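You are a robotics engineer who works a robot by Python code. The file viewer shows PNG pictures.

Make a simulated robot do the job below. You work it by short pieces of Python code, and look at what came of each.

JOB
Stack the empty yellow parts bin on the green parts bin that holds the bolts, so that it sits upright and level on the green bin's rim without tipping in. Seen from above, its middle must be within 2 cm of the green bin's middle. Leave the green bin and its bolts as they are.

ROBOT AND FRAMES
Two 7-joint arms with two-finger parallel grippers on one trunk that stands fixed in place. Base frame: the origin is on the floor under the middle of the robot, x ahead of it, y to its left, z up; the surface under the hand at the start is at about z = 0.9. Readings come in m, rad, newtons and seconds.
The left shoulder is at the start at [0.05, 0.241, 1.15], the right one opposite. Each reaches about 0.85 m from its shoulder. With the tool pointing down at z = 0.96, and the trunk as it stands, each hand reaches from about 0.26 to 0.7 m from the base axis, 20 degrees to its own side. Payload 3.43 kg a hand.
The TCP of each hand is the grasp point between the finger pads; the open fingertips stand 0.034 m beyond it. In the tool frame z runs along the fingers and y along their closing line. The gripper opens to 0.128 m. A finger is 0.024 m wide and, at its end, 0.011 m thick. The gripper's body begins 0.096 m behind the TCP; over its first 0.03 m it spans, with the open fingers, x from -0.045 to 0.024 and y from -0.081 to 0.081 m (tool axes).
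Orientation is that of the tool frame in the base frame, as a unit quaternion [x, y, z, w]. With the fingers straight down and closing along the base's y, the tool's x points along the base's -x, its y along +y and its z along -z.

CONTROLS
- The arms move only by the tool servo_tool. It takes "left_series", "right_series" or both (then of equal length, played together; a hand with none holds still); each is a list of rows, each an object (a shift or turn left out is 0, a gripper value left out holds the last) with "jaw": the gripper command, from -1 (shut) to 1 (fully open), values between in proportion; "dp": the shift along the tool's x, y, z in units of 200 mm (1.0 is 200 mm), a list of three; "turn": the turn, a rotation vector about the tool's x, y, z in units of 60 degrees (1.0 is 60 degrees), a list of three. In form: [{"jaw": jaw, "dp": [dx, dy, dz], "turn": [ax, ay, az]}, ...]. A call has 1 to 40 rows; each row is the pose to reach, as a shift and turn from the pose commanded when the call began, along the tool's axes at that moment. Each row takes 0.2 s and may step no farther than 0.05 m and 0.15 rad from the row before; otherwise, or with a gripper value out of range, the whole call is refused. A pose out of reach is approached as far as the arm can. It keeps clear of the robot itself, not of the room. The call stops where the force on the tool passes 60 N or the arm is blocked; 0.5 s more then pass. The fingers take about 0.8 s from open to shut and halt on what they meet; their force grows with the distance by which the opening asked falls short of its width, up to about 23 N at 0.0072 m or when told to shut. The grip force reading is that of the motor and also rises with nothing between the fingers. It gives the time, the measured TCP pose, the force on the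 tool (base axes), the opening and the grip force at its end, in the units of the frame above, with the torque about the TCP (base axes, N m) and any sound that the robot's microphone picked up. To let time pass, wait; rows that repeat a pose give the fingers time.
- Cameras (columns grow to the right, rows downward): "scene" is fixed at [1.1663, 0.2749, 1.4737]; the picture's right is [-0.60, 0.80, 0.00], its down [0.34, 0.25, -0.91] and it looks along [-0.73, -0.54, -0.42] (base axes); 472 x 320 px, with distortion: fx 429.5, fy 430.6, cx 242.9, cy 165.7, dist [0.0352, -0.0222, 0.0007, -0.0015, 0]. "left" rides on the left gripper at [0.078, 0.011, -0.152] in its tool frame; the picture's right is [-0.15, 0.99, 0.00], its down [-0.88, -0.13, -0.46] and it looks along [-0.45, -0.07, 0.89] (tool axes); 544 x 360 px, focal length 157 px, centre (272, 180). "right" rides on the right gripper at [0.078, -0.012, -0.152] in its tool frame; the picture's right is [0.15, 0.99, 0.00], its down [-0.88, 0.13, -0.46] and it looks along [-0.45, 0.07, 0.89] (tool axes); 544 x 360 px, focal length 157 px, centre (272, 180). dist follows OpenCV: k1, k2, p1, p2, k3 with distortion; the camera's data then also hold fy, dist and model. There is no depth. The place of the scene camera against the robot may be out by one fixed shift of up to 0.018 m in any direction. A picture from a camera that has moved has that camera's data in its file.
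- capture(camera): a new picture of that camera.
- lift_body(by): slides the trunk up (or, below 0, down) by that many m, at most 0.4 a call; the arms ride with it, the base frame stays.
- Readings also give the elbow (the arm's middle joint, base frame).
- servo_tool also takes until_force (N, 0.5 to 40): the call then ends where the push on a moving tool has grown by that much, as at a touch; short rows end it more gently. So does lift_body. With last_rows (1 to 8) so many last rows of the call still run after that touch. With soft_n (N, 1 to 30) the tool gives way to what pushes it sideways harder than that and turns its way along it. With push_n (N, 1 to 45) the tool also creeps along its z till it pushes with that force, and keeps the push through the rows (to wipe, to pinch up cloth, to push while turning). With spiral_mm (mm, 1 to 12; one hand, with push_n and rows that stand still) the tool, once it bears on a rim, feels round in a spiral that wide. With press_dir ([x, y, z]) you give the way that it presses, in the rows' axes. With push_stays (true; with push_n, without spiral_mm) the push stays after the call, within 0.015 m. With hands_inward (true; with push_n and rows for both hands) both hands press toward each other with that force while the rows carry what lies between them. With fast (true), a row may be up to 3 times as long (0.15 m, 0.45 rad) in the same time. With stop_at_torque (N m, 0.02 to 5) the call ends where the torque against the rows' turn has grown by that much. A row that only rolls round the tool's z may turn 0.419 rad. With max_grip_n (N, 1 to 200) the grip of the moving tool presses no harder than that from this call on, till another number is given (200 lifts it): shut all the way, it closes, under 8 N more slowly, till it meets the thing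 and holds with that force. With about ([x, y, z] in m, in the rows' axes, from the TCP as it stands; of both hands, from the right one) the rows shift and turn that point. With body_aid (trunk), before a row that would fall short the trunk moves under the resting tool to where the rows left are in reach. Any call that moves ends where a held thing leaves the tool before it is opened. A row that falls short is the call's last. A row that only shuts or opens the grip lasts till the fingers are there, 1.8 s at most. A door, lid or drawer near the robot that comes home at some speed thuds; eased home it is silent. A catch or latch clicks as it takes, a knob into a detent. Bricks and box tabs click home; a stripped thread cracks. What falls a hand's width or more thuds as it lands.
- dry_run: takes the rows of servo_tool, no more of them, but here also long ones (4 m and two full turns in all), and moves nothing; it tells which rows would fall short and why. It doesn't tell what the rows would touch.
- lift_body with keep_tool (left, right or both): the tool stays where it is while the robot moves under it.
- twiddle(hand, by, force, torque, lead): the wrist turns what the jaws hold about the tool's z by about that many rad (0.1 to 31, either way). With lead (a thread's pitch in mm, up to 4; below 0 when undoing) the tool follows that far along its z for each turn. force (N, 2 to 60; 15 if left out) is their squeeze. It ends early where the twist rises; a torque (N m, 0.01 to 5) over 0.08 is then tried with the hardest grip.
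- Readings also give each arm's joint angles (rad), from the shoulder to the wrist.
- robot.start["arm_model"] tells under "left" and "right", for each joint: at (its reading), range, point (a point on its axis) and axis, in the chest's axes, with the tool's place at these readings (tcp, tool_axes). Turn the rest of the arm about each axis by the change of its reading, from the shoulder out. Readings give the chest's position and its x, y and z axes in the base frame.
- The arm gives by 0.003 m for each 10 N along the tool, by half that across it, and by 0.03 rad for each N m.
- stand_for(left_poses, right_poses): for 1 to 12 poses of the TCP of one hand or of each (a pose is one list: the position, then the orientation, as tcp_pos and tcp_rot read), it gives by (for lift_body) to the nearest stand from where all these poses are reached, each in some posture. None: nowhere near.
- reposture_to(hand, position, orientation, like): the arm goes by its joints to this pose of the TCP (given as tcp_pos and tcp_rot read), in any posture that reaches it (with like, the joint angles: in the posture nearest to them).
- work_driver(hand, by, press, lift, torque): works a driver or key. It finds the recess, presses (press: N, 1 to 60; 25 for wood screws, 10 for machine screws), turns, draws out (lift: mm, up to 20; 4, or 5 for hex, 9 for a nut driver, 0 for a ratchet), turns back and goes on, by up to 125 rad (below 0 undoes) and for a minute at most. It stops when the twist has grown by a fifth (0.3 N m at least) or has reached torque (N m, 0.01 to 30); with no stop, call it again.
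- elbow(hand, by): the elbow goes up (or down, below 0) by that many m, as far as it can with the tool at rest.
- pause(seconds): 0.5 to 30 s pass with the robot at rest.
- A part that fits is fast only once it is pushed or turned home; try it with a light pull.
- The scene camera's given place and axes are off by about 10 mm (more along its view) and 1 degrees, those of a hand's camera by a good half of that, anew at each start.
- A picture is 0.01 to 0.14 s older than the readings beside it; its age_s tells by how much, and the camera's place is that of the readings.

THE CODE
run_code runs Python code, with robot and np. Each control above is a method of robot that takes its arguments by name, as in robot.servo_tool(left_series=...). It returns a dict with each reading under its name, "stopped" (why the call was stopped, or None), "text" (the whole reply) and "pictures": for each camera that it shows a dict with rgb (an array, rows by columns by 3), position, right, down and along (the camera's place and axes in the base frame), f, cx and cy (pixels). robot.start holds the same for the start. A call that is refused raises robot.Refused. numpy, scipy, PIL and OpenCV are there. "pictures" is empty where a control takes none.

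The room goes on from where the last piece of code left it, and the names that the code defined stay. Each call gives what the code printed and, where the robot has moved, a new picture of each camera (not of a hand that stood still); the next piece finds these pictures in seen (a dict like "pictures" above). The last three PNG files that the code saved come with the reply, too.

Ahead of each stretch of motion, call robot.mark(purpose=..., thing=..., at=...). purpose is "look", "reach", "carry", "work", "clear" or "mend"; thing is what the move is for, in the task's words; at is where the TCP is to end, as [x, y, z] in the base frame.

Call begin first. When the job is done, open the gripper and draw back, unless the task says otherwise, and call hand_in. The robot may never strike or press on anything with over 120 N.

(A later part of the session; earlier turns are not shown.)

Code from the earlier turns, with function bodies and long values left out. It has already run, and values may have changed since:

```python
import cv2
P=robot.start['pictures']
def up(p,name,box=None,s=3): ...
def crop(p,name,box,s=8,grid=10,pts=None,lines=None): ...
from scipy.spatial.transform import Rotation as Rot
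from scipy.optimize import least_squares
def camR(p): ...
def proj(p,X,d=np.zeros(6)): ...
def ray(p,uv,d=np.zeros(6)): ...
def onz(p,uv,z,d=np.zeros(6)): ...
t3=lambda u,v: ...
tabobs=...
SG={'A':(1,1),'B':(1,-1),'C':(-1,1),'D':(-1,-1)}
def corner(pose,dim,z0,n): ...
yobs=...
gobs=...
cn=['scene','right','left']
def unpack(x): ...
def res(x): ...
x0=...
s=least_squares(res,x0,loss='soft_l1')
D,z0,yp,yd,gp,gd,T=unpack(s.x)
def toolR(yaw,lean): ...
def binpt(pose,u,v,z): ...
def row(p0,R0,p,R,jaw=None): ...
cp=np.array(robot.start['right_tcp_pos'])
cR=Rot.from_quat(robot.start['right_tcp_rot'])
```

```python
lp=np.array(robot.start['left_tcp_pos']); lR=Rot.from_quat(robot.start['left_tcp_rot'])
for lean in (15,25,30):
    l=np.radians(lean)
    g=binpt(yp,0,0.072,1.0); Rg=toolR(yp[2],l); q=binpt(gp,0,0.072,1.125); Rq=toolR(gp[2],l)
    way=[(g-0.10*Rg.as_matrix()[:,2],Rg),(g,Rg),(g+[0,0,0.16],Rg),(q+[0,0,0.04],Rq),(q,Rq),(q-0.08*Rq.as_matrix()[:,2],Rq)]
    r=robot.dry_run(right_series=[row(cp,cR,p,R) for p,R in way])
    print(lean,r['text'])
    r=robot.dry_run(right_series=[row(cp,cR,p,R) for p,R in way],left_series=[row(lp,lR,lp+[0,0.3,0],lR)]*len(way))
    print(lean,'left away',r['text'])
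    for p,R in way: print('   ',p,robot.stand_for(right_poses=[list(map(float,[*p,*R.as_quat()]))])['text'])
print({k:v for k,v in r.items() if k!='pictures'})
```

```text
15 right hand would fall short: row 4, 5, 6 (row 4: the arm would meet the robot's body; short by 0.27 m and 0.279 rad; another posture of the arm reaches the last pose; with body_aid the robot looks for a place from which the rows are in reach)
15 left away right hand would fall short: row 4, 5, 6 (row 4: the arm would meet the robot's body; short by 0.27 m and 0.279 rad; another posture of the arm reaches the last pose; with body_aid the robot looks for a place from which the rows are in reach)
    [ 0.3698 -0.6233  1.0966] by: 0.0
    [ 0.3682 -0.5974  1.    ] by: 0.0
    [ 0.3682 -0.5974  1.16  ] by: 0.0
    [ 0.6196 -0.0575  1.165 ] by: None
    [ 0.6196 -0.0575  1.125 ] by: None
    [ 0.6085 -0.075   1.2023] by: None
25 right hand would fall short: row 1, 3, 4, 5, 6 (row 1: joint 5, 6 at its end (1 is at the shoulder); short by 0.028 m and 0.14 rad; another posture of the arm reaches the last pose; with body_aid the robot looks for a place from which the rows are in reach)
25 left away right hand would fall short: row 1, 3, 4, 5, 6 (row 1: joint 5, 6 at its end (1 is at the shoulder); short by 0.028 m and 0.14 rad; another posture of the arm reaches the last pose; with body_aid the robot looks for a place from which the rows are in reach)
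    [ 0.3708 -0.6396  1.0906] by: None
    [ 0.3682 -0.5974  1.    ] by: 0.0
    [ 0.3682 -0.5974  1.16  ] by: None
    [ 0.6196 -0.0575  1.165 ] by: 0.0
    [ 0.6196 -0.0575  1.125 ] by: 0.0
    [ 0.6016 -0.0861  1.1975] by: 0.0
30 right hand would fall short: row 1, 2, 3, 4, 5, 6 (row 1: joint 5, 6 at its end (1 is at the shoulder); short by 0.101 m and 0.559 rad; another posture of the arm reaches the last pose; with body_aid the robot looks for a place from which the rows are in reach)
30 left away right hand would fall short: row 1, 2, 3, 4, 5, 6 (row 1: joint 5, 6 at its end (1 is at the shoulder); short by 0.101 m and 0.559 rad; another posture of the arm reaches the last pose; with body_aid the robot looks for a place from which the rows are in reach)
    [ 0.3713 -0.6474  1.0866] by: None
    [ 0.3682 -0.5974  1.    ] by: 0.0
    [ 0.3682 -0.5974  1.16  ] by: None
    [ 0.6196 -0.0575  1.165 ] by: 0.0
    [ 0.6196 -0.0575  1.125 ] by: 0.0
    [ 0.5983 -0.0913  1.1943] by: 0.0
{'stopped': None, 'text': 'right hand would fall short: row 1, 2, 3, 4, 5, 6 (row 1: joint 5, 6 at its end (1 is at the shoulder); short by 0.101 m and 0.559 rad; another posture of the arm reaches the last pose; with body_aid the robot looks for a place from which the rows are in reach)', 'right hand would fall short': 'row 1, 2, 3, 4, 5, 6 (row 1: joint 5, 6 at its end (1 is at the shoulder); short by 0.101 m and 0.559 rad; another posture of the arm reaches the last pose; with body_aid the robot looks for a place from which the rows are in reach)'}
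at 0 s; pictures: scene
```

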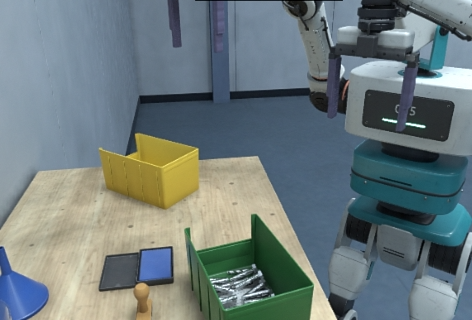

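```python
AM=robot.start['arm_model']
def fk(q,hand='right',cz=1.1503):
    m=AM[hand]; R=np.eye(3); t=np.zeros(3); pts=[]
    for i in range(7):
        a=np.array(m['axis'][i]); a=a/np.linalg.norm(a); p=np.array(m['point'][i])
        pts.append(R@p+t)
        Ri=Rot.from_rotvec(a*(q[i]-m['at'][i])).as_matrix()
        t=R@(p-Ri@p)+t; R=R@Ri
    o=np.array([-0.0007,0.0004,cz])
    return R@np.array(m['tcp'])+t+o,Rot.from_matrix(R@np.array(m['tool_axes']).T),np.array(pts)+o
def ik(p,R,q0,hand='right',cz=1.1503,w=0.002):
    rg=np.array(AM[hand]['range'])
    def f(q):
        a,b,_=fk(q,hand,cz); return np.r_[a-p,0.2*(b*R.inv()).as_rotvec(),w*(q-q0)]
    s=least_squares(f,np.clip(q0,rg[:,0]+1e-4,rg[:,1]-1e-4),bounds=(rg[:,0],rg[:,1]))
    return s.x,np.linalg.norm(s.fun[:6])
for cz in (1.1503,1.23):
  for lean in (0,15,20):
    l=np.radians(lean); print('cz',cz,'lean',lean)
    g=binpt(yp,0,0.072,1.0); Rg=toolR(yp[2],l); q=binpt(gp,0,0.072,1.125); Rq=toolR(gp[2],l)
    way=[(g-0.10*Rg.as_matrix()[:,2],Rg),(g,Rg),(g+[0,0,0.16],Rg),((g+q)/2+[0,0,0.1],toolR((yp[2]+gp[2])/2,l)),(q+[0,0,0.04],Rq),(q,Rq),(q-0.08*Rq.as_matrix()[:,2],Rq)]
    qq=np.array(AM['right']['at'])
    for p,R in way:
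        qq,e=ik(p,R,qq,cz=cz); print('  ',np.round(qq,2),round(e,4),fk(qq,cz=cz)[2][3])
```

```text
cz 1.1503 lean 0
   [ 2.13  0.14  1.6   1.28 -2.13 -1.62  0.08] 0.0 [ 0.3082 -0.304   1.3099]
   [ 1.99  0.13  1.73  1.43 -2.01 -1.43  0.01] 0.0 [ 0.3294 -0.3013  1.2703]
   [ 2.21  0.17  1.54  1.12 -2.18 -1.75  0.15] 0.0 [ 0.2918 -0.3142  1.33  ]
   [ 2.32 -0.4   1.99  1.26 -2.24 -1.71  1.06] 0.0001 [ 0.2684 -0.1363  1.3443]
   [ 2.04 -0.34  2.16  0.13 -2.04 -1.85  2.38] 0.0255 [ 0.3205 -0.1532  1.274 ]
   [ 1.97 -0.35  2.14  0.13 -2.04 -1.83  2.38] 0.0157 [ 0.3277 -0.1513  1.2554]
   [ 2.1  -0.33  2.11  0.13 -1.98 -1.88  2.38] 0.0368 [ 0.3129 -0.156   1.2913]
cz 1.1503 lean 15
   [ 2.16  0.49  1.73  0.81 -2.18 -1.88  0.25] 0.0001 [ 0.2715 -0.403   1.2946]
   [ 2.03  0.36  1.83  1.15 -2.12 -1.65  0.11] 0.0 [ 0.3054 -0.3685  1.2712]
   [ 2.26  0.42  1.67  0.79 -2.22 -1.99  0.29] 0.0 [ 0.2623 -0.3859  1.3237]
   [ 2.22 -0.33  1.79  1.28 -1.94 -1.91  0.94] 0.0 [ 0.2915 -0.1601  1.3275]
   [ 2.11 -0.4   2.13  0.43 -1.85 -1.73  2.21] 0.0001 [ 0.3054 -0.1351  1.2911]
   [ 2.19 -0.4   2.57  0.62 -2.23 -1.54  2.16] 0.0023 [ 0.2944 -0.1296  1.3056]
   [ 2.21 -0.29  2.55  0.36 -2.25 -1.75  2.27] 0.0001 [ 0.3    -0.1622  1.3161]
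cz 1.1503 lean 20
   [ 2.15  0.64  1.8   0.57 -2.18 -1.99  0.35] 0.0001 [ 0.2509 -0.4412  1.2755]
   [ 2.04  0.45  1.88  1.04 -2.15 -1.72  0.15] 0.0 [ 0.2943 -0.3916  1.2675]
   [ 2.38  0.55  1.98  0.65 -2.49 -2.01  0.45] 0.0001 [ 0.2312 -0.4181  1.3291]
   [ 2.42 -0.21  2.14  1.29 -2.15 -1.75  1.02] 0.0 [ 0.2609 -0.1939  1.3729]
   [ 2.26 -0.4   2.52  0.67 -2.12 -1.55  2.13] 0.0001 [ 0.2828 -0.1303  1.323 ]
   [ 2.23 -0.4   2.57  0.72 -2.15 -1.49  2.09] 0.0076 [ 0.289  -0.1296  1.3137]
   [ 2.34 -0.36  2.55  0.69 -2.17 -1.61  2.11] 0.0 [ 0.2719 -0.1422  1.3434]
cz 1.23 lean 0
   [ 2.02  0.13  1.71  1.41 -2.04 -1.46  0.02] 0.0 [ 0.3253 -0.3008  1.3593]
   [ 1.87  0.16  1.85  1.47 -1.91 -1.29 -0.03] 0.0 [ 0.3407 -0.3084  1.3138]
   [ 2.1   0.14  1.62  1.32 -2.11 -1.58  0.06] 0.0 [ 0.3132 -0.3022  1.382 ]
   [ 2.35 -0.4   2.23  1.45 -2.31 -1.43  1.07] 0.0001 [ 0.2655 -0.1341  1.4261]
   [ 1.91 -0.35  2.3   0.14 -2.21 -1.78  2.38] 0.0077 [ 0.3328 -0.1482  1.3171]
   [ 1.84 -0.35  2.29  0.13 -2.22 -1.74  2.39] 0.0012 [ 0.3382 -0.1478  1.2966]
   [ 1.98 -0.34  2.29  0.13 -2.19 -1.82  2.39] 0.0158 [ 0.3276 -0.1513  1.3353]
cz 1.23 lean 15
   [ 2.03  0.46  1.8   0.98 -2.12 -1.72  0.16] 0.0 [ 0.2926 -0.3955  1.3457]
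   [ 1.89  0.39  1.94  1.19 -2.04 -1.52  0.06] 0.0 [ 0.3172 -0.375   1.312 ]
   [ 2.14  0.36  1.73  1.03 -2.17 -1.81  0.17] 0.0 [ 0.2885 -0.3697  1.3805]
   [ 2.13 -0.38  1.87  1.46 -1.9  -1.74  0.84] 0.0 [ 0.3019 -0.1437  1.3828]
   [ 2.13 -0.4   2.57  0.64 -2.23 -1.5   2.14] 0.0105 [ 0.3038 -0.1296  1.3693]
   [ 2.06 -0.4   2.57  0.65 -2.22 -1.46  2.12] 0.017 [ 0.3125 -0.1296  1.3522]
   [ 2.23 -0.4   2.57  0.73 -2.23 -1.54  2.09] 0.0069 [ 0.2877 -0.1296  1.3953]
cz 1.23 lean 20
   [ 2.01  0.59  1.86  0.78 -2.14 -1.82  0.23] 0.0001 [ 0.2749 -0.4291  1.3308]
   [ 1.89  0.47  1.98  1.08 -2.07 -1.6   0.11] 0.0 [ 0.3065 -0.3974  1.3064]
   [ 2.15  0.45  1.78  0.91 -2.19 -1.89  0.22] 0.0 [ 0.2781 -0.3929  1.375 ]
   [ 2.17 -0.32  1.93  1.46 -1.89 -1.75  0.82] 0.0 [ 0.3011 -0.1599  1.3931]
   [ 2.16 -0.4   2.57  0.74 -2.14 -1.45  2.05] 0.0154 [ 0.2988 -0.1296  1.3781]
   [ 2.1  -0.4   2.57  0.76 -2.12 -1.4   2.02] 0.0216 [ 0.3079 -0.1296  1.3616]
   [ 2.28 -0.4   2.57  0.86 -2.14 -1.48  1.98] 0.0119 [ 0.2798 -0.1296  1.4062]
at 0 s; pictures: none, as the robot has not moved
```

```python
rg=np.array(AM['right']['range'])
rng=np.random.default_rng(0)
def ik3(p,R,j3,q0,cz):
    def f(q):
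        a,b,_=fk(q,'right',cz); return np.r_[a-p,0.2*(b*R.inv()).as_rotvec(),0.1*(q[2]-j3)]
    s=least_squares(f,np.clip(q0,rg[:,0]+1e-4,rg[:,1]-1e-4),bounds=(rg[:,0],rg[:,1]),max_nfev=40)
    return s.x,np.linalg.norm(s.fun)
for cz,lean in ((1.1503,18),(1.22,15)):
    l=np.radians(lean); print('cz',cz,'lean',lean)
    g=binpt(yp,0,0.072,1.0); Rg=toolR(yp[2],l); q=binpt(gp,0,0.072,1.125); Rq=toolR(gp[2],l)
    for nm,(p,R) in (('pre',(g+[0,0,0.09],Rg)),('place',(q+[0,0,0.04],Rq))):
        for j3 in np.arange(-2.4,2.5,0.6):
            for sg in (-1,1):
                j5=-j3 if sg<0 else (-j3+2*np.pi)%(2*np.pi)-np.pi
                j7=(0.5 if nm=='pre' else 2)-(0 if sg<0 else np.pi)
                qq,e=ik3(p,R,j3,np.array([1.9,0.5,j3,0.8,j5,1.7*sg,j7]),cz)
                if e<1e-3: print('  ',nm,np.round(qq,2),fk(qq,cz=cz)[2][3],round(np.min(np.minimum(qq-rg[:,0],rg[:,1]-qq)),2))
```

```text
cz 1.1503 lean 18
   pre [ 2.57  1.27 -2.4   0.94  1.99 -1.98  1.18] [ 0.1187 -0.5324  1.2318] 0.03
   pre [ 2.57  1.27 -2.4   0.94 -1.15  1.98 -1.96] [ 0.1187 -0.5324  1.2317] 0.03
   pre [ 2.2   0.43  1.8   0.94 -2.25 -1.85  0.23] [ 0.2742 -0.3863  1.3077] 0.15
   pre [ 2.2   0.43  1.8   0.94  0.9   1.85 -2.91] [ 0.2742 -0.3863  1.3076] 0.09
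   pre [ 2.57  0.62  2.4   0.94  0.17  1.65 -2.57] [ 0.1933 -0.4314  1.3488] 0.17
   place [ 2.21 -0.01 -2.4   0.59  2.74 -1.48  2.54] [ 0.3066 -0.2237  1.3235] 0.12
   place [ 2.21 -0.01 -2.4   0.59 -0.4   1.48 -0.6 ] [ 0.3066 -0.2237  1.3235] 0.17
   place [ 2.06  0.08 -1.8   0.59  2.15 -1.59  2.68] [ 0.3256 -0.2451  1.2923] 0.32
   place [ 2.06  0.08 -1.8   0.59 -1.    1.59 -0.46] [ 0.3256 -0.2451  1.2923] 0.41
   place [ 1.89  0.06 -1.2   0.59  1.57 -1.76  2.73] [ 0.3422 -0.2422  1.254 ] 0.24
   place [ 1.89  0.06 -1.2   0.59 -1.58  1.76 -0.41] [ 0.3422 -0.2422  1.2539] 0.24
   place [ 1.75 -0.04 -0.6   0.59  0.95 -1.94  2.67] [ 0.3506 -0.2156  1.2217] 0.07
   place [ 1.75 -0.04 -0.6   0.59 -2.19  1.94 -0.47] [ 0.3506 -0.2156  1.2217] 0.07
   place [ 2.2  -0.4   2.4   0.57 -2.05 -1.63  2.16] [ 0.2923 -0.132   1.3104] 0.0
   place [ 2.2  -0.4   2.4   0.57  1.09  1.62 -0.98] [ 0.2923 -0.132   1.3104] 0.0
cz 1.22 lean 15
   pre [ 2.53  1.4  -2.4   1.13  1.9  -1.84  1.23] [ 0.099  -0.544   1.2654] 0.17
   pre [ 2.53  1.4  -2.4   1.13 -1.25  1.84 -1.91] [ 0.099  -0.544   1.2654] 0.17
   pre [ 2.06  1.44 -1.8   1.13  1.77 -1.92  1.26] [ 0.1034 -0.5457  1.2435] 0.09
   pre [ 2.06  1.44 -1.8   1.13 -1.37  1.92 -1.89] [ 0.1034 -0.5457  1.2435] 0.09
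   pre [ 1.56  1.44 -1.2   1.13  1.67 -1.98  1.27] [ 0.1088 -0.5456  1.2265] 0.03
   pre [ 1.56  1.44 -1.2   1.13 -1.47  1.98 -1.87] [ 0.1088 -0.5456  1.2264] 0.03
   pre [ 2.06  0.36  1.8   1.13 -2.13 -1.69  0.12] [ 0.3021 -0.3676  1.3485] 0.31
   pre [ 2.53  0.61  2.4   1.13  0.19  1.4  -2.61] [ 0.2026 -0.4292  1.4136] 0.17
   place [ 2.17  0.03 -2.4   0.77  2.67 -1.33  2.59] [ 0.3143 -0.2352  1.382 ] 0.17
   place [ 2.17  0.03 -2.4   0.77 -0.47  1.33 -0.56] [ 0.3143 -0.2352  1.382 ] 0.17
   place [ 1.97  0.14 -1.8   0.77  2.06 -1.49  2.76] [ 0.3365 -0.2653  1.3358] 0.25
   place [ 1.97  0.14 -1.8   0.77 -1.08  1.49 -0.38] [ 0.3365 -0.2653  1.3358] 0.51
   place [ 1.74  0.13 -1.2   0.77  1.5  -1.72  2.81] [ 0.3534 -0.2612  1.2804] 0.2
   place [ 1.74  0.13 -1.2   0.77 -1.64  1.72 -0.34] [ 0.3534 -0.2612  1.2803] 0.29
   place [ 1.56 -0.02 -0.6   0.77  0.89 -1.94  2.71] [ 0.3592 -0.2238  1.2337] 0.06
   place [ 1.56 -0.02 -0.6   0.77 -2.25  1.94 -0.43] [ 0.3592 -0.2237  1.2337] 0.06
at 0 s; pictures: none, as the robot has not moved
```

```python
sh=np.array([0.05,-0.241])
def arc(p0,y0,p1,y1,l,t):
    # wrist centre moves on an arc round the shoulder
    R0=toolR(y0,l);R1=toolR(y1,l);R=toolR(y0+(y1-y0)*t,l)
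    w0=p0-0.236*R0.as_matrix()[:,2]; w1=p1-0.236*R1.as_matrix()[:,2]
    a0=np.arctan2(*(w0[:2]-sh)[::-1]);a1=np.arctan2(*(w1[:2]-sh)[::-1]);r0=np.linalg.norm(w0[:2]-sh);r1=np.linalg.norm(w1[:2]-sh)
    a=a0+(a1-a0)*t;r=r0+(r1-r0)*t
    w=np.array([sh[0]+r*np.cos(a),sh[1]+r*np.sin(a),w0[2]+(w1[2]-w0[2])*t])
    return w+0.236*R.as_matrix()[:,2],R
for lean in (12,15,18,20):
    l=np.radians(lean)
    g=binpt(yp,0,0.072,1.0); Rg=toolR(yp[2],l); q=binpt(gp,0,0.072,1.125); Rq=toolR(gp[2],l)
    way=[(g+[0,0,0.09],Rg),(g,Rg),(g+[0,0,0.15],Rg)]+[arc(g+[0,0,0.15],yp[2],q+[0,0,0.03],gp[2],l,t) for t in np.linspace(0.125,1,8)]+[(q,Rq),(q-0.08*Rq.as_matrix()[:,2],Rq)]
    r=robot.dry_run(right_series=[row(cp,cR,p,R) for p,R in way])
    print(lean,r['text'])
    print([robot.stand_for(right_poses=[list(map(float,[*p,*R.as_quat()]))])['text'] for p,R in way])
```

```text
12 right hand would fall short: row 11, 12, 13 (row 11: the arm would meet the robot's body; short by 0.069 m and 0.07 rad; the last pose is in reach with the trunk moved by 0.05 m; with body_aid the robot looks for a place from which the rows are in reach)
['by: 0.0', 'by: 0.0', 'by: 0.0', 'by: 0.0', 'by: 0.0', 'by: None', 'by: None', 'by: None', 'by: None', 'by: None', 'by: None', 'by: None', 'by: None']
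15 right hand would fall short: row 10, 11, 12, 13 (row 10: the arm would meet the robot's body; short by 0.028 m and 0.035 rad; another posture of the arm reaches the last pose; with body_aid the robot looks for a place from which the rows are in reach)
['by: 0.0', 'by: 0.0', 'by: 0.0', 'by: 0.0', 'by: None', 'by: None', 'by: None', 'by: None', 'by: None', 'by: None', 'by: None', 'by: None', 'by: None']
18 right hand would fall short: row 10, 11, 12, 13 (row 10: the arm would meet the robot's body; short by 0.028 m and 0.035 rad; another posture of the arm reaches the last pose; with body_aid the robot looks for a place from which the rows are in reach)
['by: 0.0', 'by: 0.0', 'by: None', 'by: None', 'by: None', 'by: None', 'by: None', 'by: None', 'by: None', 'by: None', 'by: None', 'by: 0.0', 'by: None']
20 right hand would fall short: row 10, 11, 12, 13 (row 10: the arm would meet the robot's body; short by 0.037 m and 0.035 rad; another posture of the arm reaches the last pose; with body_aid the robot looks for a place from which the rows are in reach)
['by: 0.0', 'by: 0.0', 'by: None', 'by: None', 'by: None', 'by: None', 'by: None', 'by: None', 'by: None', 'by: None', 'by: None', 'by: 0.0', 'by: None']
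at 0 s; pictures: scene
```

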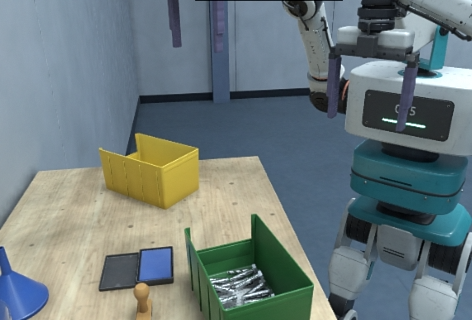

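```python
cz=1.225
for lean in (10,12,15):
    l=np.radians(lean); print('lean',lean)
    g=binpt(yp,0,0.072,0.995); Rg=toolR(yp[2],l); q=binpt(gp,0,0.072,1.12); Rq=toolR(gp[2],l)
    way=[(g+[0,0,0.14],Rg),(g,Rg),(g+[0,0,0.06],Rg)]+[arc(g+[0,0,0.15],yp[2],q+[0,0,0.03],gp[2],l,t) for t in np.linspace(0.25,1,4)]+[(q,Rq),(q-0.10*Rq.as_matrix()[:,2],Rq)]
    qq=np.array([2.3,1.42,-2.1,1.13,1.83,-1.88,1.25]); Q=[]
    for p,R in way:
        qq,e=ik3(p,R,-2.1,qq,cz); Q.append(qq); print('  ',p,np.round(qq,2),round(e,4),fk(qq,cz=cz)[2][3])
q0=np.array(AM['right']['at'])
for t in np.linspace(0,1,9):
    a,b,c=fk(q0+(Q[0]-q0)*t,cz=cz); print(t,a,b.as_matrix()[:,2],c[3])
```

```text
lean 10
   [ 0.3682 -0.5974  1.135 ] [ 2.41  1.4  -2.1   1.17  1.75 -1.95  1.3 ] 0.0 [ 0.1027 -0.5435  1.2699]
   [ 0.3682 -0.5974  0.995 ] [ 2.07  1.52 -2.1   1.29  1.77 -1.6   1.28] 0.0 [ 0.0836 -0.5494  1.2324]
   [ 0.3682 -0.5974  1.055 ] [ 2.24  1.49 -2.1   1.27  1.74 -1.77  1.3 ] 0.0 [ 0.0874 -0.5485  1.2425]
   [ 0.4863 -0.4976  1.1462] [ 2.21  1.05 -2.1   1.05  1.99 -1.75  1.64] 0.0 [ 0.1904 -0.5014  1.3181]
   [ 0.573  -0.3674  1.1475] [ 2.1   0.72 -2.1   0.94  2.14 -1.61  1.97] 0.0 [ 0.2658 -0.4312  1.3406]
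   [ 0.6194 -0.2166  1.1488] [ 2.04  0.38 -2.1   0.82  2.24 -1.52  2.32] 0.0 [ 0.3162 -0.3383  1.3505]
   [ 0.6196 -0.0575  1.15  ] [ 2.02  0.03 -2.1   0.66  2.32 -1.48  2.67] 0.0 [ 0.3334 -0.2318  1.3504]
   [ 0.6196 -0.0575  1.12  ] [ 1.99  0.06 -2.1   0.75  2.29 -1.41  2.7 ] 0.0 [ 0.3372 -0.2418  1.3417]
   [ 0.6103 -0.0722  1.2185] [ 2.1  -0.   -2.1   0.52  2.36 -1.64  2.61] 0.0 [ 0.3221 -0.222   1.3725]
lean 12
   [ 0.3682 -0.5974  1.135 ] [ 2.4   1.39 -2.1   1.13  1.78 -1.96  1.28] 0.0 [ 0.1053 -0.5427  1.2714]
   [ 0.3682 -0.5974  0.995 ] [ 2.06  1.51 -2.1   1.25  1.81 -1.61  1.25] 0.0 [ 0.087  -0.549   1.2337]
   [ 0.3682 -0.5974  1.055 ] [ 2.23  1.48 -2.1   1.23  1.78 -1.78  1.27] 0.0 [ 0.0902 -0.5481  1.2441]
   [ 0.4872 -0.4955  1.1462] [ 2.21  1.05 -2.1   1.03  2.02 -1.75  1.62] 0.0 [ 0.1912 -0.5013  1.3171]
   [ 0.5738 -0.3645  1.1475] [ 2.1   0.73 -2.1   0.94  2.17 -1.6   1.97] 0.0 [ 0.2643 -0.4336  1.3394]
   [ 0.6196 -0.2143  1.1488] [ 2.05  0.4  -2.1   0.85  2.26 -1.49  2.32] 0.0 [ 0.3135 -0.345   1.3509]
   [ 0.6196 -0.0575  1.15  ] [ 2.03  0.07 -2.1   0.74  2.33 -1.43  2.69] 0.0 [ 0.3314 -0.2442  1.3551]
   [ 0.6196 -0.0575  1.12  ] [ 2.    0.1  -2.1   0.81  2.29 -1.36  2.71] 0.0 [ 0.3354 -0.2532  1.3455]
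   [ 0.6085 -0.0751  1.2178] [ 2.13  0.06 -2.1   0.64  2.38 -1.57  2.64] 0.0 [ 0.3179 -0.2426  1.3811]
lean 15
   [ 0.3682 -0.5974  1.135 ] [ 2.38  1.38 -2.1   1.07  1.83 -1.97  1.25] 0.0 [ 0.1098 -0.5415  1.2737]
   [ 0.3682 -0.5974  0.995 ] [ 2.04  1.49 -2.1   1.19  1.87 -1.62  1.2 ] 0.0 [ 0.0926 -0.5482  1.2355]
   [ 0.3682 -0.5974  1.055 ] [ 2.21  1.47 -2.1   1.17  1.84 -1.78  1.24] 0.0 [ 0.0951 -0.5472  1.2464]
   [ 0.4884 -0.4925  1.1462] [ 2.19  1.05 -2.1   1.    2.07 -1.75  1.6 ] 0.0 [ 0.1925 -0.5011  1.3156]
   [ 0.5749 -0.3601  1.1475] [ 2.1   0.74 -2.1   0.94  2.21 -1.58  1.96] 0.0 [ 0.2621 -0.4372  1.3373]
   [ 0.62   -0.211   1.1488] [ 2.06  0.43 -2.1   0.89  2.29 -1.44  2.32] 0.0 [ 0.3094 -0.3546  1.3511]
   [ 0.6196 -0.0575  1.15  ] [ 2.06  0.12 -2.1   0.83  2.34 -1.35  2.7 ] 0.0 [ 0.3282 -0.2611  1.3604]
   [ 0.6196 -0.0575  1.12  ] [ 2.02  0.15 -2.1   0.9   2.3  -1.28  2.73] 0.0 [ 0.3324 -0.2689  1.3499]
   [ 0.6058 -0.0794  1.2166] [ 2.16  0.14 -2.1   0.79  2.39 -1.48  2.67] 0.0 [ 0.3115 -0.2683  1.3893]
0.0 [ 0.3267 -0.4869  1.3946] [ 0.0006 -0.0016 -1.    ] [ 0.2146 -0.2467  1.488 ]
0.125 [ 0.3034 -0.5688  1.4353] [ 0.4099 -0.0767 -0.9089] [ 0.2106 -0.3001  1.4839]
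0.25 [ 0.2578 -0.6383  1.506 ] [ 0.6223 -0.3552 -0.6976] [ 0.2032 -0.3478  1.4727]
0.375 [ 0.2221 -0.6651  1.586 ] [ 0.6469 -0.607  -0.4616] [ 0.1945 -0.3903  1.4553]
0.5 [ 0.2415 -0.6548  1.6376] [ 0.629  -0.7107 -0.315 ] [ 0.1851 -0.4287  1.4318]
0.625 [ 0.3192 -0.6407  1.6147] [ 0.6326 -0.6807 -0.3694] [ 0.174  -0.4637  1.4017]
0.75 [ 0.4007 -0.6406  1.4952] [ 0.561  -0.5348 -0.6319] [ 0.1593 -0.4954  1.3648]
0.875 [ 0.4217 -0.6355  1.3112] [ 0.3139 -0.2248 -0.9225] [ 0.1385 -0.5222  1.3215]
1.0 [ 0.3682 -0.5974  1.135 ] [-0.016   0.2583 -0.9659] [ 0.1098 -0.5415  1.2737]
at 0 s; pictures: none, as the robot has not moved
```

```python
LEAN=np.radians(14)
g=binpt(yp,0,0.072,0.995); Rg=toolR(yp[2],LEAN)
pre=g+[0,0,0.125]
qpre,e=ik3(pre,Rg,-2.1,np.array([2.3,1.42,-2.1,1.13,1.83,-1.88,1.25]),1.225); print(qpre,e)
robot.mark(purpose='reach',thing='yellow parts bin',at=[float(a) for a in pre])
r=robot.lift_body(by=0.075,keep_tool='right'); print(r['text'])
P1={c:robot.capture(camera=c)['pictures'][c] for c in ('left','right')}
try:
    r=robot.reposture_to(hand='right',position=[float(a) for a in pre],orientation=[float(a) for a in Rg.as_quat()],like=[float(a) for a in qpre]); print(r['text'])
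except robot.Refused as ex: print('refused',ex)
```

```text
[ 2.3597  1.4034 -2.1     1.1131  1.809  -1.9332  1.2608] 1.9073175399962234e-11
time_s: 1.8
left_tcp_pos: [0.3731, -0.0146, 1.3001]
left_tcp_rot: [-0.001, 1.0, 0.0, -0.001]
left_ft_force: [0.1, 0.5, 0.3]
left_moment: [0.03, 0.01, 0.02]
left_opening: 0.1279
left_finger_force: 0.1
left_joint angles: [2.189, 0.084, -1.342, 1.258, -1.023, 1.979, -1.775]
left_elbow: [0.3039, 0.2482, 1.4066]
right_tcp_pos: [0.3281, -0.4869, 1.3191]
right_tcp_rot: [-0.001, 1.0, -0.001, 0.0]
right_ft_force: [0.8, -0.5, -0.1]
right_moment: [0.05, 0.0, 0.02]
right_opening: 0.1279
right_finger_force: 0.0
right_joint angles: [2.524, -0.154, 1.681, 1.375, -2.494, -1.785, -1.276]
right_elbow: [0.2306, -0.216, 1.4768]
trunk travel left (down, up): [-0.396, 0.005]
chest position: [0.0006, -0.0001, 1.2242]
chest axes: [[1.0, 0.0, -0.0001], [0.0, 1.0, 0.0], [0.0001, 0.0, 1.0]]
time_s: 10.7
left_tcp_pos: [0.3724, -0.0141, 1.3005]
left_tcp_rot: [-0.001, 1.0, 0.0, -0.001]
left_ft_force: [0.1, 0.1, 0.6]
left_moment: [0.0, 0.01, -0.01]
left_opening: 0.1279
left_finger_force: 0.0
left_joint angles: [2.203, 0.084, -1.356, 1.253, -1.009, 1.972, -1.784]
left_elbow: [0.2965, 0.2486, 1.4093]
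right_tcp_pos: [0.3674, -0.5978, 1.1192]
right_tcp_rot: [0.68, 0.723, 0.085, -0.087]
right_ft_force: [0.2, 0.2, 1.1]
right_moment: [0.03, -0.01, 0.02]
right_opening: 0.1279
right_finger_force: 0.1
right_joint angles: [2.274, 1.419, -1.976, 1.126, 1.778, -1.955, 1.272]
right_elbow: [0.1029, -0.5424, 1.2574]
trunk travel left (down, up): [-0.396, 0.005]
chest position: [-0.0002, -0.0, 1.2234]
chest axes: [[1.0, 0.0, 0.0], [0.0, 1.0, 0.0], [0.0, 0.0, 1.0]]
at 11 s; pictures: scene, right, left
```

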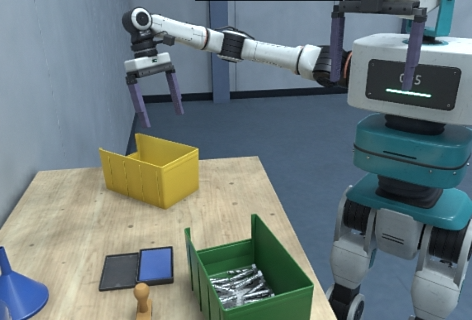

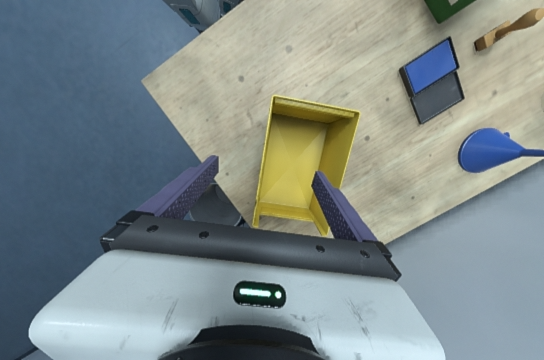

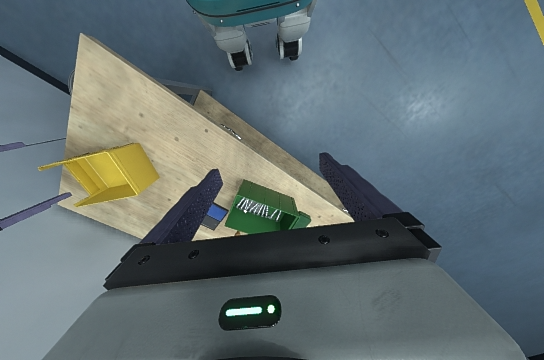

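```python
P2=dict(seen); r2=r
def boxlines(p,pose,dim,z0,d):
    E=[('A','B'),('A','C'),('B','D'),('A','A0'),('B','B0'),('C','C0'),('D','D0'),('A0','B0'),('A0','C0'),('B0','D0'),('C0','D0')]
    return [(proj(p,corner(pose,dim,z0,a),d)[0],proj(p,corner(pose,dim,z0,b),d)[0]) for a,b in E]
crop(P2['right'],'a.png',(235,85,375,240),7)
crop(P2['left'],'b.png',(215,170,325,245),11)
crop(P2['right'],'c.png',(0,0,544,360),3,grid=0,lines=boxlines(P2['right'],yp,yd,z0,D['right'])+boxlines(P2['right'],gp,gd,z0,D['right']),pts=proj(P2['right'],np.c_[T,np.full(len(T),z0)],D['right']))
```

```text
at 11 s; pictures: a.png, b.png, c.png
```

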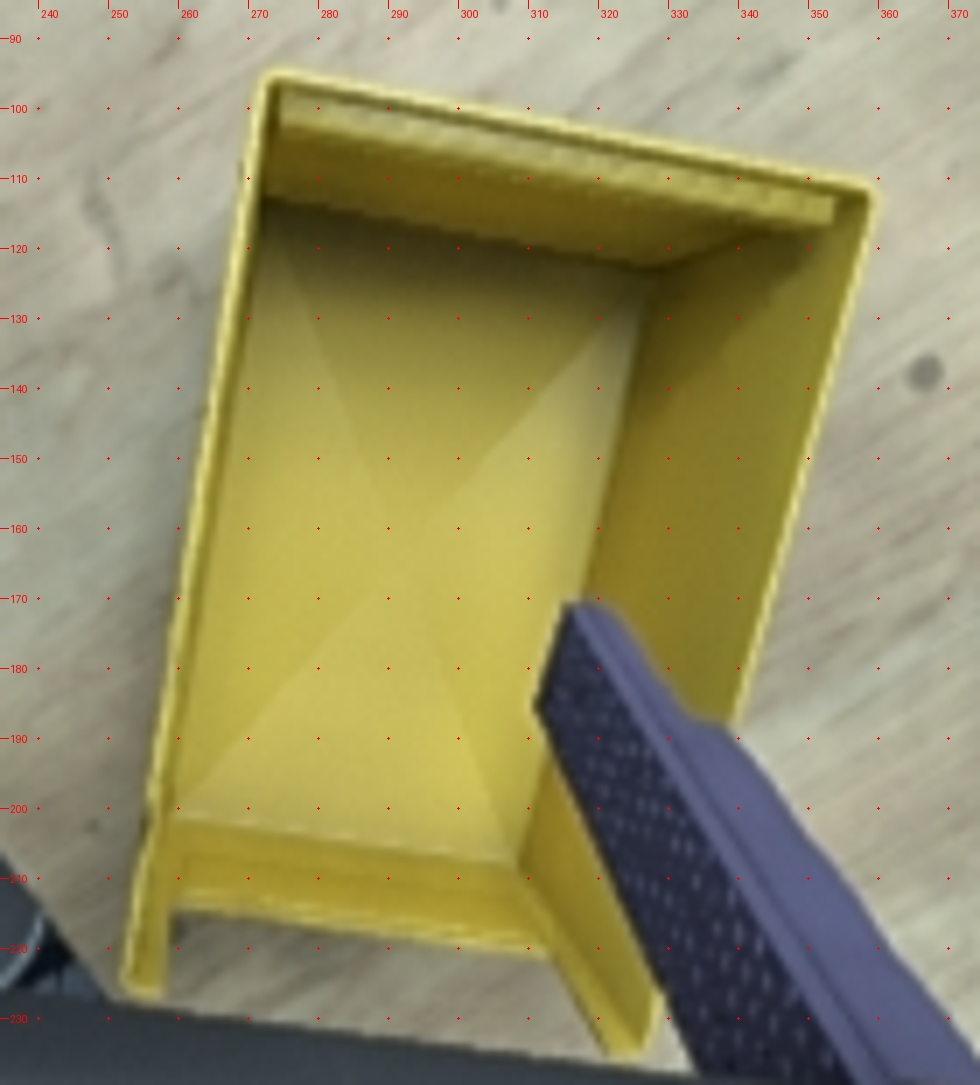

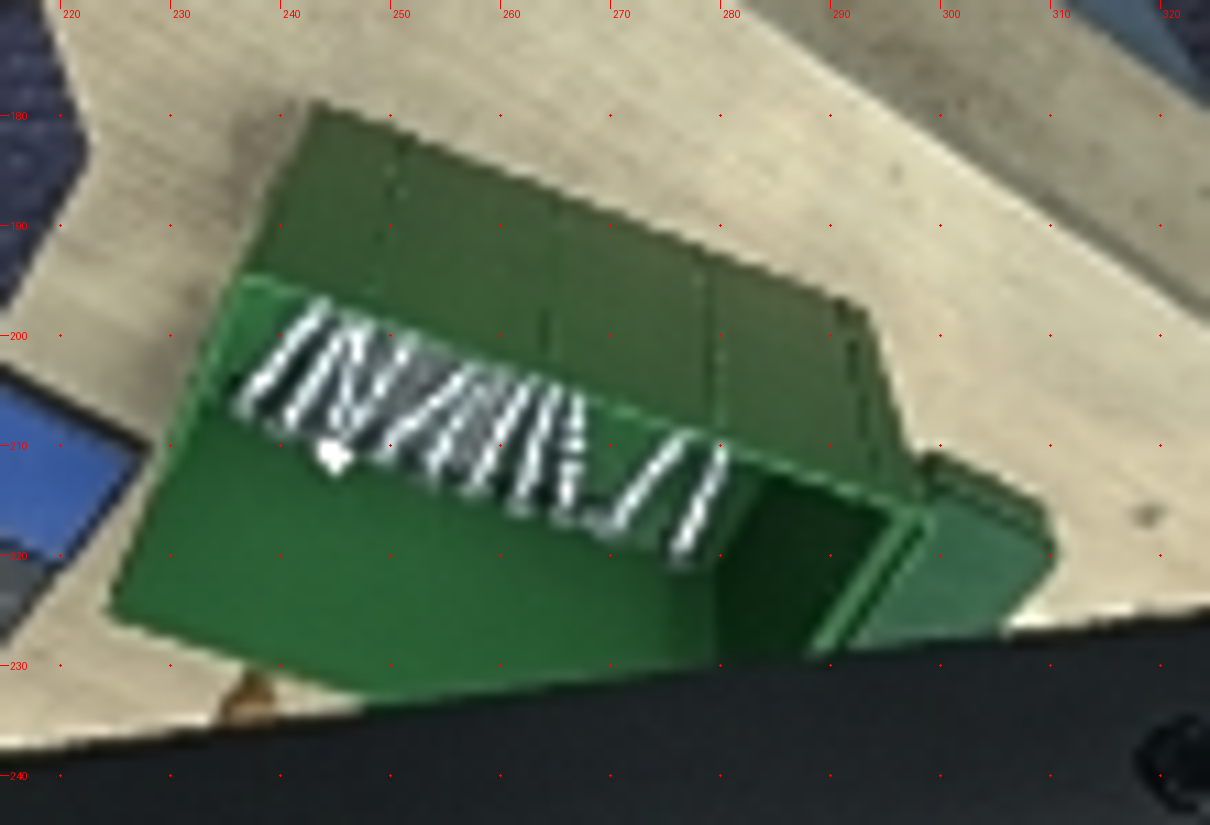

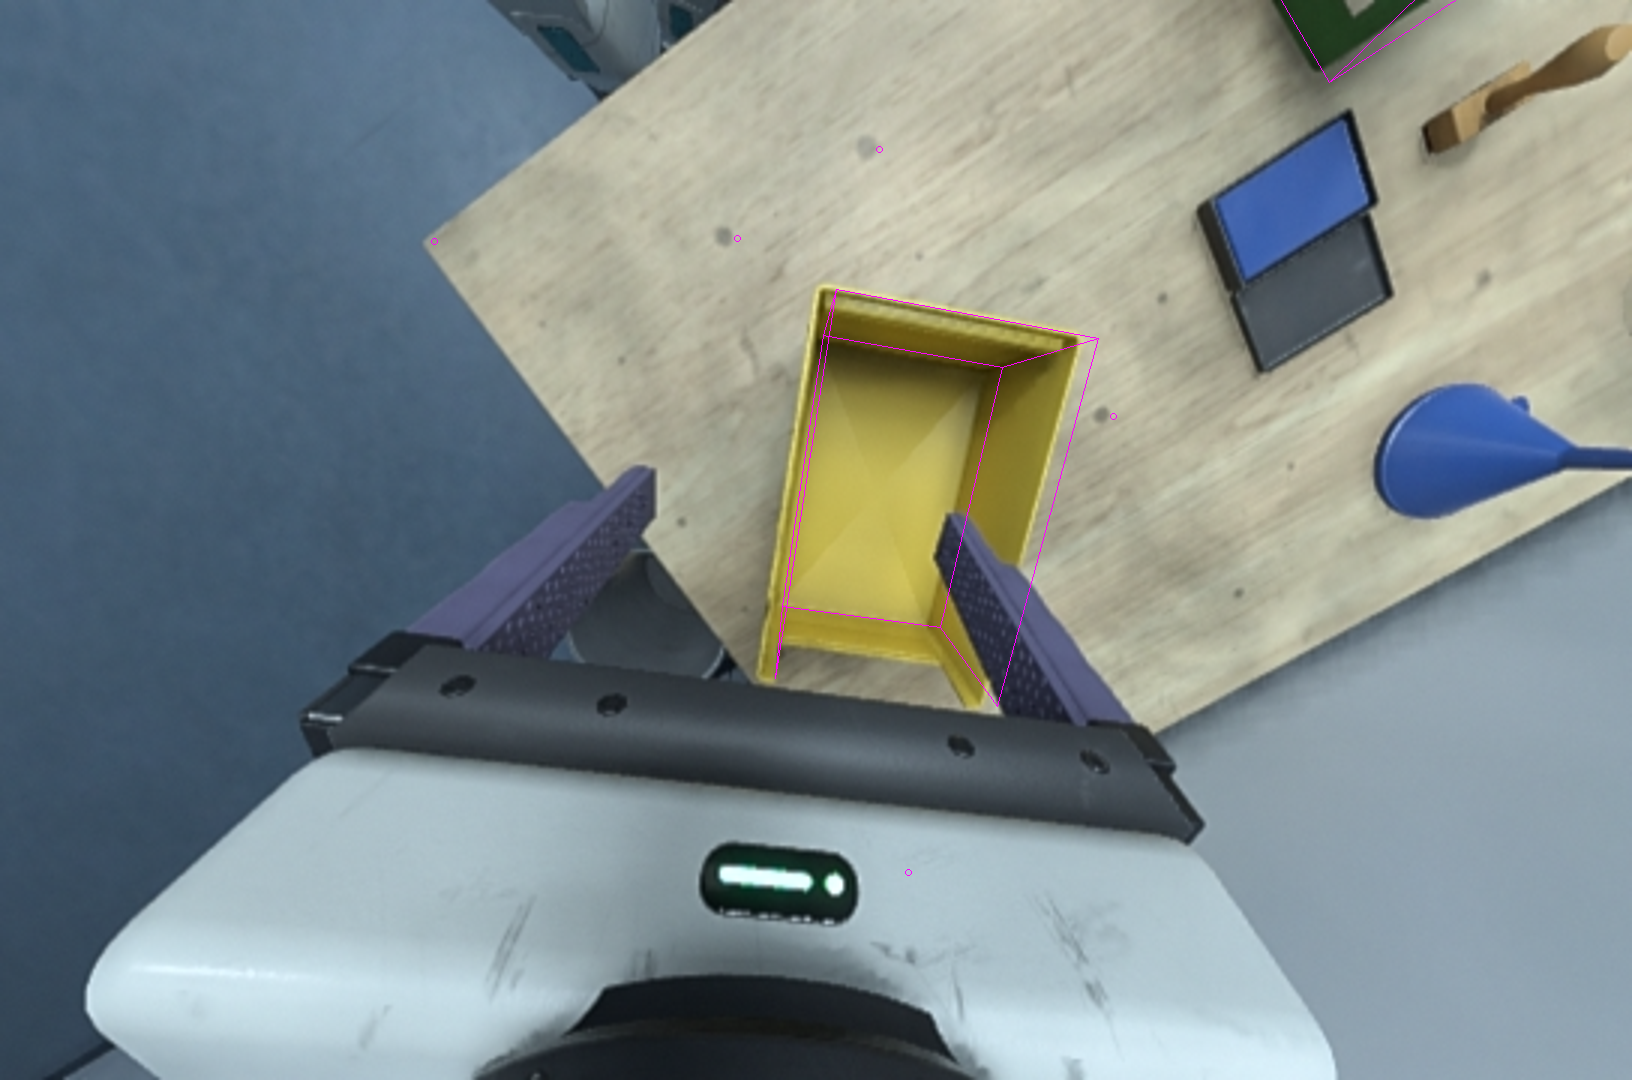

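```python
crop(P2['scene'],'a.png',(115,55,205,140),10)
crop(P2['right'],'b.png',(380,0,480,135),8)
crop(P2['left'],'c.png',(0,20,230,230),5)
```

```text
at 11 s; pictures: a.png, b.png, c.png
```

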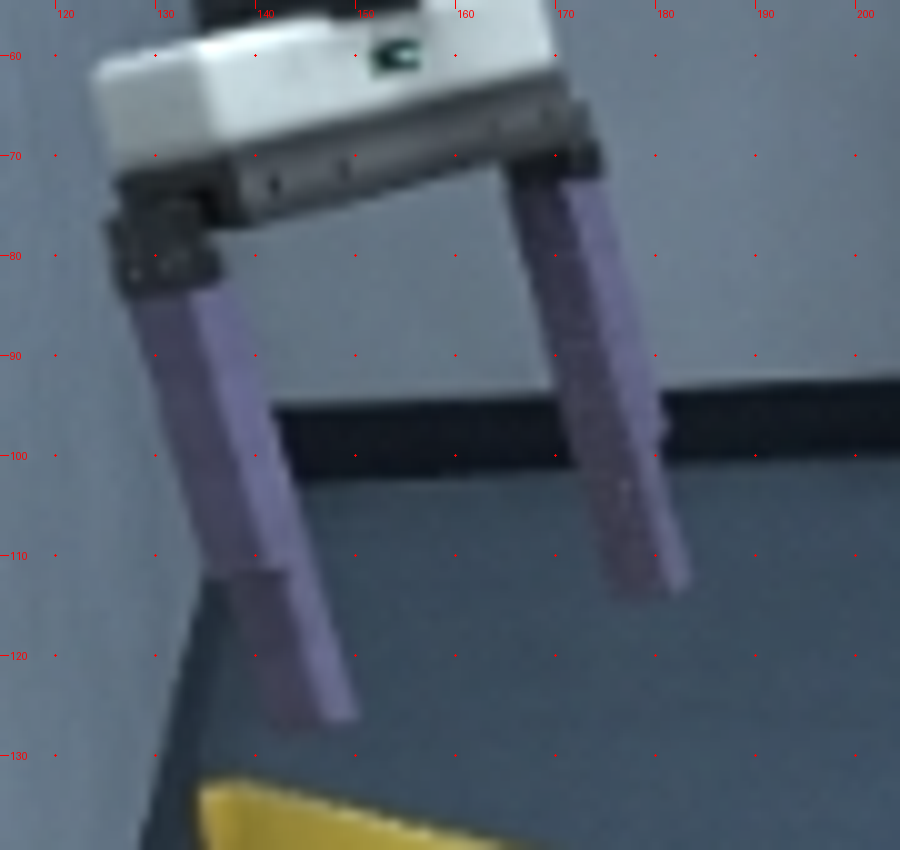

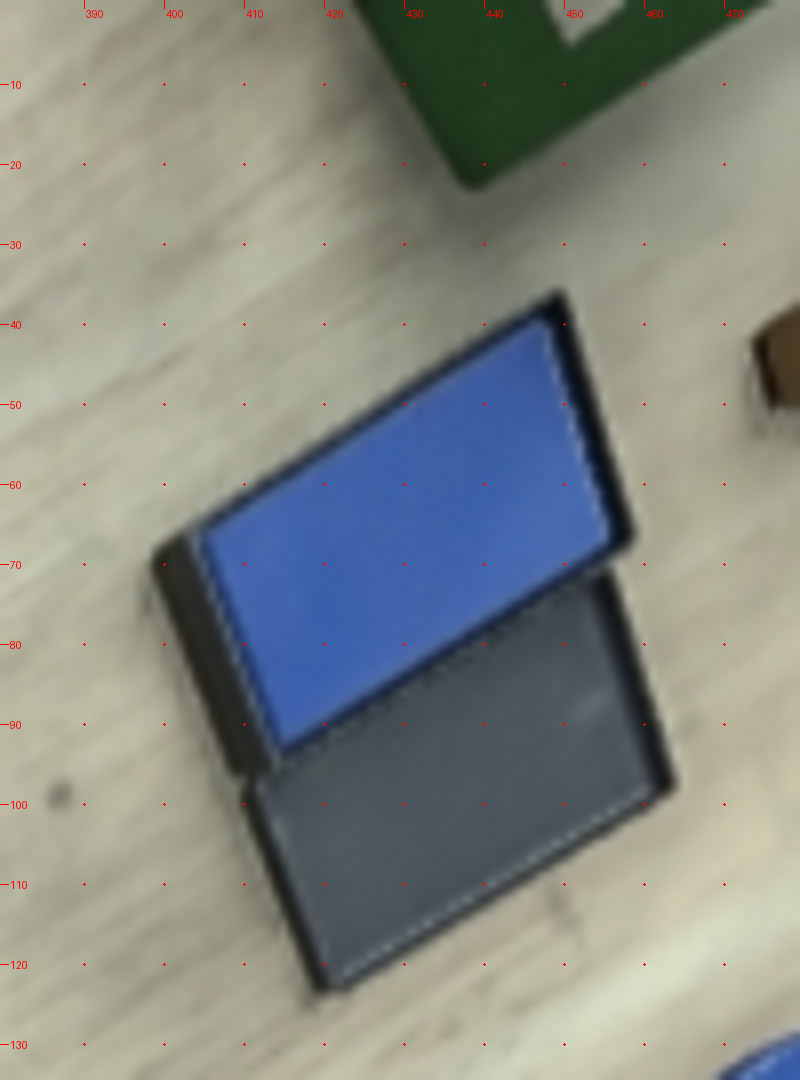

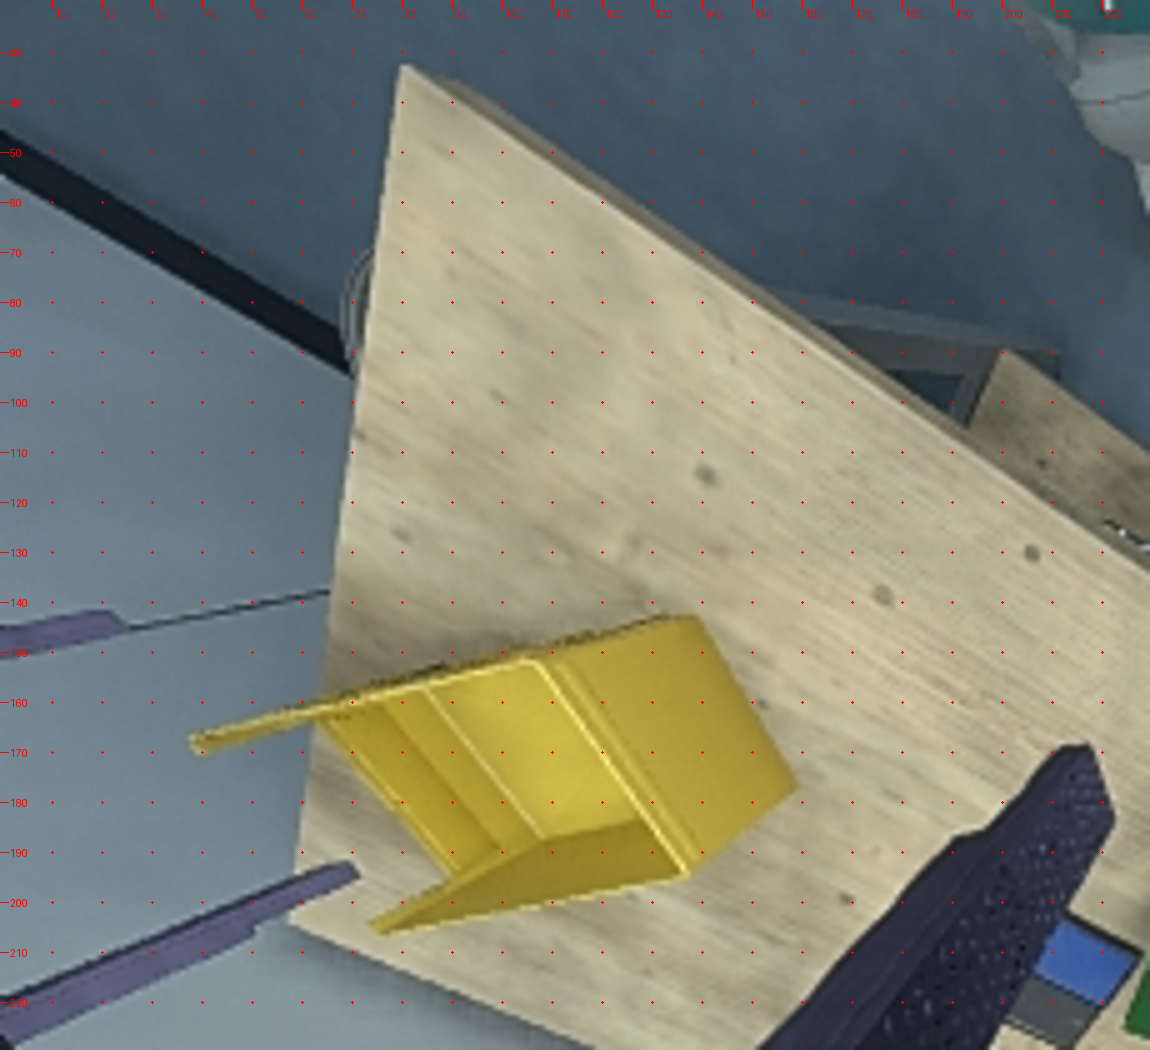

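```python
V={'scene':('scene',P['scene']),'right':('right',P['right']),'left':('left',P['left']),'r2':('right',P2['right']),'l2':('left',P2['left'])}
tabobs['c1'].update(r2=t3(423,244),l2=(80,32)); tabobs['c2'].update(l2=(57,204))
tabobs['k1'].update(r2=t3(724,236),l2=(141,114.5)); tabobs['k2'].update(r2=t3(867,147),l2=(176,138.6))
tabobs['k3'].update(l2=(205.9,130)); tabobs['k4'].update(r2=(366.7,137.7),l2=(168.7,199.2))
yobs2=yobs+[('A','r2',(271.7,93.8)),('B','r2',(360.5,110.6)),('C','r2',(251.5,226.3)),('D','r2',(327,235.5)),('A','l2',(106,150.5)),('B','l2',(137.6,194.8)),('C','l2',(37,167)),('D','l2',(75,206.7)),('A0','l2',(138.5,142.3)),('B0','l2',(159.3,177))]
gobs2=gobs+[('D0','r2',(438.3,23.8)),('C','l2',(236.4,194.2)),('D','l2',(223.8,225.4)),('A','l2',(299.7,215.8)),('C0','l2',(243,178.5)),('A0','l2',(293.3,197.7))]
def tp(r,h,x): return np.array(r[h+'_tcp_pos'])+Rot.from_quat(r[h+'_tcp_rot']).apply(x)
S=robot.start; a_,b_,c_=0.012,0.064,0.034
fobs=[(tp(r2,'right',[a_,b_,c_]),'scene',(150.5,126.3)),(tp(r2,'right',[a_,-b_,c_]),'scene',(181.3,114.3)),
(tp(r2,'right',[a_,b_,c_]),'l2',(69.5,191.5)),(tp(r2,'right',[a_,-b_,c_]),'l2',(25,145.5)),
(tp(r2,'right',[a_,-b_,c_]),'r2',(218,155.7)),(tp(r2,'right',[-a_,-b_,c_]),'r2',(218,172)),(tp(r2,'right',[a_,b_,c_]),'r2',(315.3,170.6)),(tp(r2,'right',[-a_,b_,c_]),'r2',(310.6,185.3)),
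(tp(r2,'left',[a_,-b_,c_]),'l2',(217.5,168.3)),(tp(r2,'left',[-a_,-b_,c_]),'l2',(222.5,183.5)),(tp(r2,'left',[a_,b_,c_]),'l2',t3(958,460)),(tp(r2,'left',[-a_,b_,c_]),'l2',t3(958,506))]
def corner(pose,dim,z0,n):
    su,sv=SG[n[0]]; L,W,H=dim[:3]
    if len(n)>1 and len(dim)>3: L+=dim[3]; W+=dim[4]
    return binpt(pose,su*L/2,sv*W/2,z0+(0 if len(n)>1 else H))
def res2(x,taper=1):
    D,z0,yp,yd,gp,gd,T=unpack(x[:-2]); r=[]
    yd=np.r_[yd,x[-2:]]; gd=np.r_[gd,x[-2:]]
    pr=lambda v,X:proj(V[v][1],X,D[V[v][0]])[0]
    for c in cn:
        k=1 if c=='scene' else 0.55
        r+=list(D[c][:3]/(0.008*k))+list(D[c][3:]/(0.012*k))
    for i,(n,o) in enumerate(tabobs.items()):
        for c,uv in o.items(): r+=list((pr(c,[*T[i],z0])-uv)/0.5)
    for n,c,uv in yobs2: r+=list((pr(c,corner(yp,yd,z0,n))-uv)/0.6)
    for n,c,uv in gobs2: r+=list((pr(c,corner(gp,gd,z0,n))-uv)/0.6)
    for X,c,uv in fobs: r+=list((pr(c,X)-uv)/0.8)
    r+=list(x[-2:]/taper)
    return np.array(r)
for taper in (1,1e-5):
    s2=least_squares(res2,np.r_[s.x,0,0],loss='soft_l1',args=(taper,),x_scale=0.01)
    for a in unpack(s2.x[:-2])[:-1]: print(a)
    print('taper',s2.x[-2:],s2.cost)
    print(np.sqrt(np.diag(np.linalg.inv(s2.jac.T@s2.jac)))[18:31])
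print(np.round(res2(s2.x),1))
D,z0,yp,yd,gp,gd,T=unpack(s2.x[:-2])
```

```text
{'scene': array([-0.0047,  0.0064,  0.0091,  0.0083,  0.0054,  0.0119]), 'right': array([ 0.0066, -0.003 , -0.0099,  0.0031, -0.0005, -0.0149]), 'left': array([ 0.0025, -0.0022,  0.0013, -0.0022, -0.0024,  0.0059])}
0.9002582461557636
[ 0.4327 -0.5895  1.6265]
[0.2317 0.1481 0.1244]
[ 0.6727 -0.0956  1.0044]
[0.2306 0.1469 0.1221]
taper [-0.0089 -0.0084] 42.65437527735129
[0.0011 0.0007 0.0007 0.0043 0.0012 0.0009 0.0009 0.0017 0.0013 0.0053 0.0016 0.0012 0.0015]
{'scene': array([-0.0041,  0.007 ,  0.0127,  0.0088,  0.0044,  0.0129]), 'right': array([ 0.007 , -0.0028, -0.0087,  0.0043, -0.003 , -0.0109]), 'left': array([ 0.0024, -0.0023,  0.0008, -0.0032, -0.002 ,  0.006 ])}
0.9007927849608655
[ 0.4323 -0.5896  1.6242]
[0.2297 0.1463 0.1242]
[ 0.673  -0.0955  1.0025]
[0.2283 0.1449 0.1223]
taper [-0. -0.] 67.49832421014183
[0.0011 0.0007 0.0007 0.0045 0.0012 0.0009 0.0009 0.0018 0.0014 0.0054 0.0019 0.0013 0.0016]
[-0.5  0.9  1.6  0.7  0.4  1.1  1.6 -0.6 -2.   0.7 -0.5 -1.7  0.6 -0.5  0.2 -0.5 -0.3  0.9 -0.6 -0.1 -0.2 -0.1  0.6  0.  -1.  -1.2 -1.6  1.7  1.
 -0.2 -1.3  2.1  1.  -0.4 -0.6  0.5  0.3  0.   0.7  0.1  0.4 -0.1 -0.2  0.2 -1.4  0.9 -0.1  0.3  0.7  0.3  0.2 -0.1 -0.3 -0.1 -1.2  0.4  0.2 -0.3
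  1.2 -0.   0.1  0.  -1.4  1.   0.1 -0.3  0.7  0.5 -0.1 -0.5  0.5  0.  -1.4  0.2  0.1 -0.5 -0.1  0.7  1.8  0.  -1.5 -1.7  0.5 -0.3 -0.5 -1.5 -2.2
  0.3  0.8  0.1  0.6 -0.5  1.3 -2.3  3.1 -0.5  1.9 -0.5  1.1 -4.2 -0.4  1.3  3.6  0.5 -2.   1.3 -2.1 -1.3  0.1  0.7 -0.3  0.3  1.4 -0.7  0.  -0.1
 -1.6  1.6 -2.6 -0.3 -1.2 -0.  -0.7 -0.4  0.  -2.5  1.8  0.7 -0.2  0.7  0.3  0.5  0.9  0.9 -0.3  0.6  2.4 -0.7  0.  -1.   0.2 -2.5  2.3 -0.7 -0.8
 -0.5  0.   1.4 -0.1  1.2  0.3  0.6 -1.8  2.1 -0.7 -1.   1.4 -0.3 -0.   0.2  0.5 -0.2 -1.4 -0.4  0.2 -0.2  0.  -0.3 -0.   0.4 -0.7 -0.9 -0.8  0.1
 -0.1 -1.2  0.6  0.2  0.1 -0.6  0.5  2.6 -0.  -0. ]
at 11 s; pictures: none, as the robot has not moved
```

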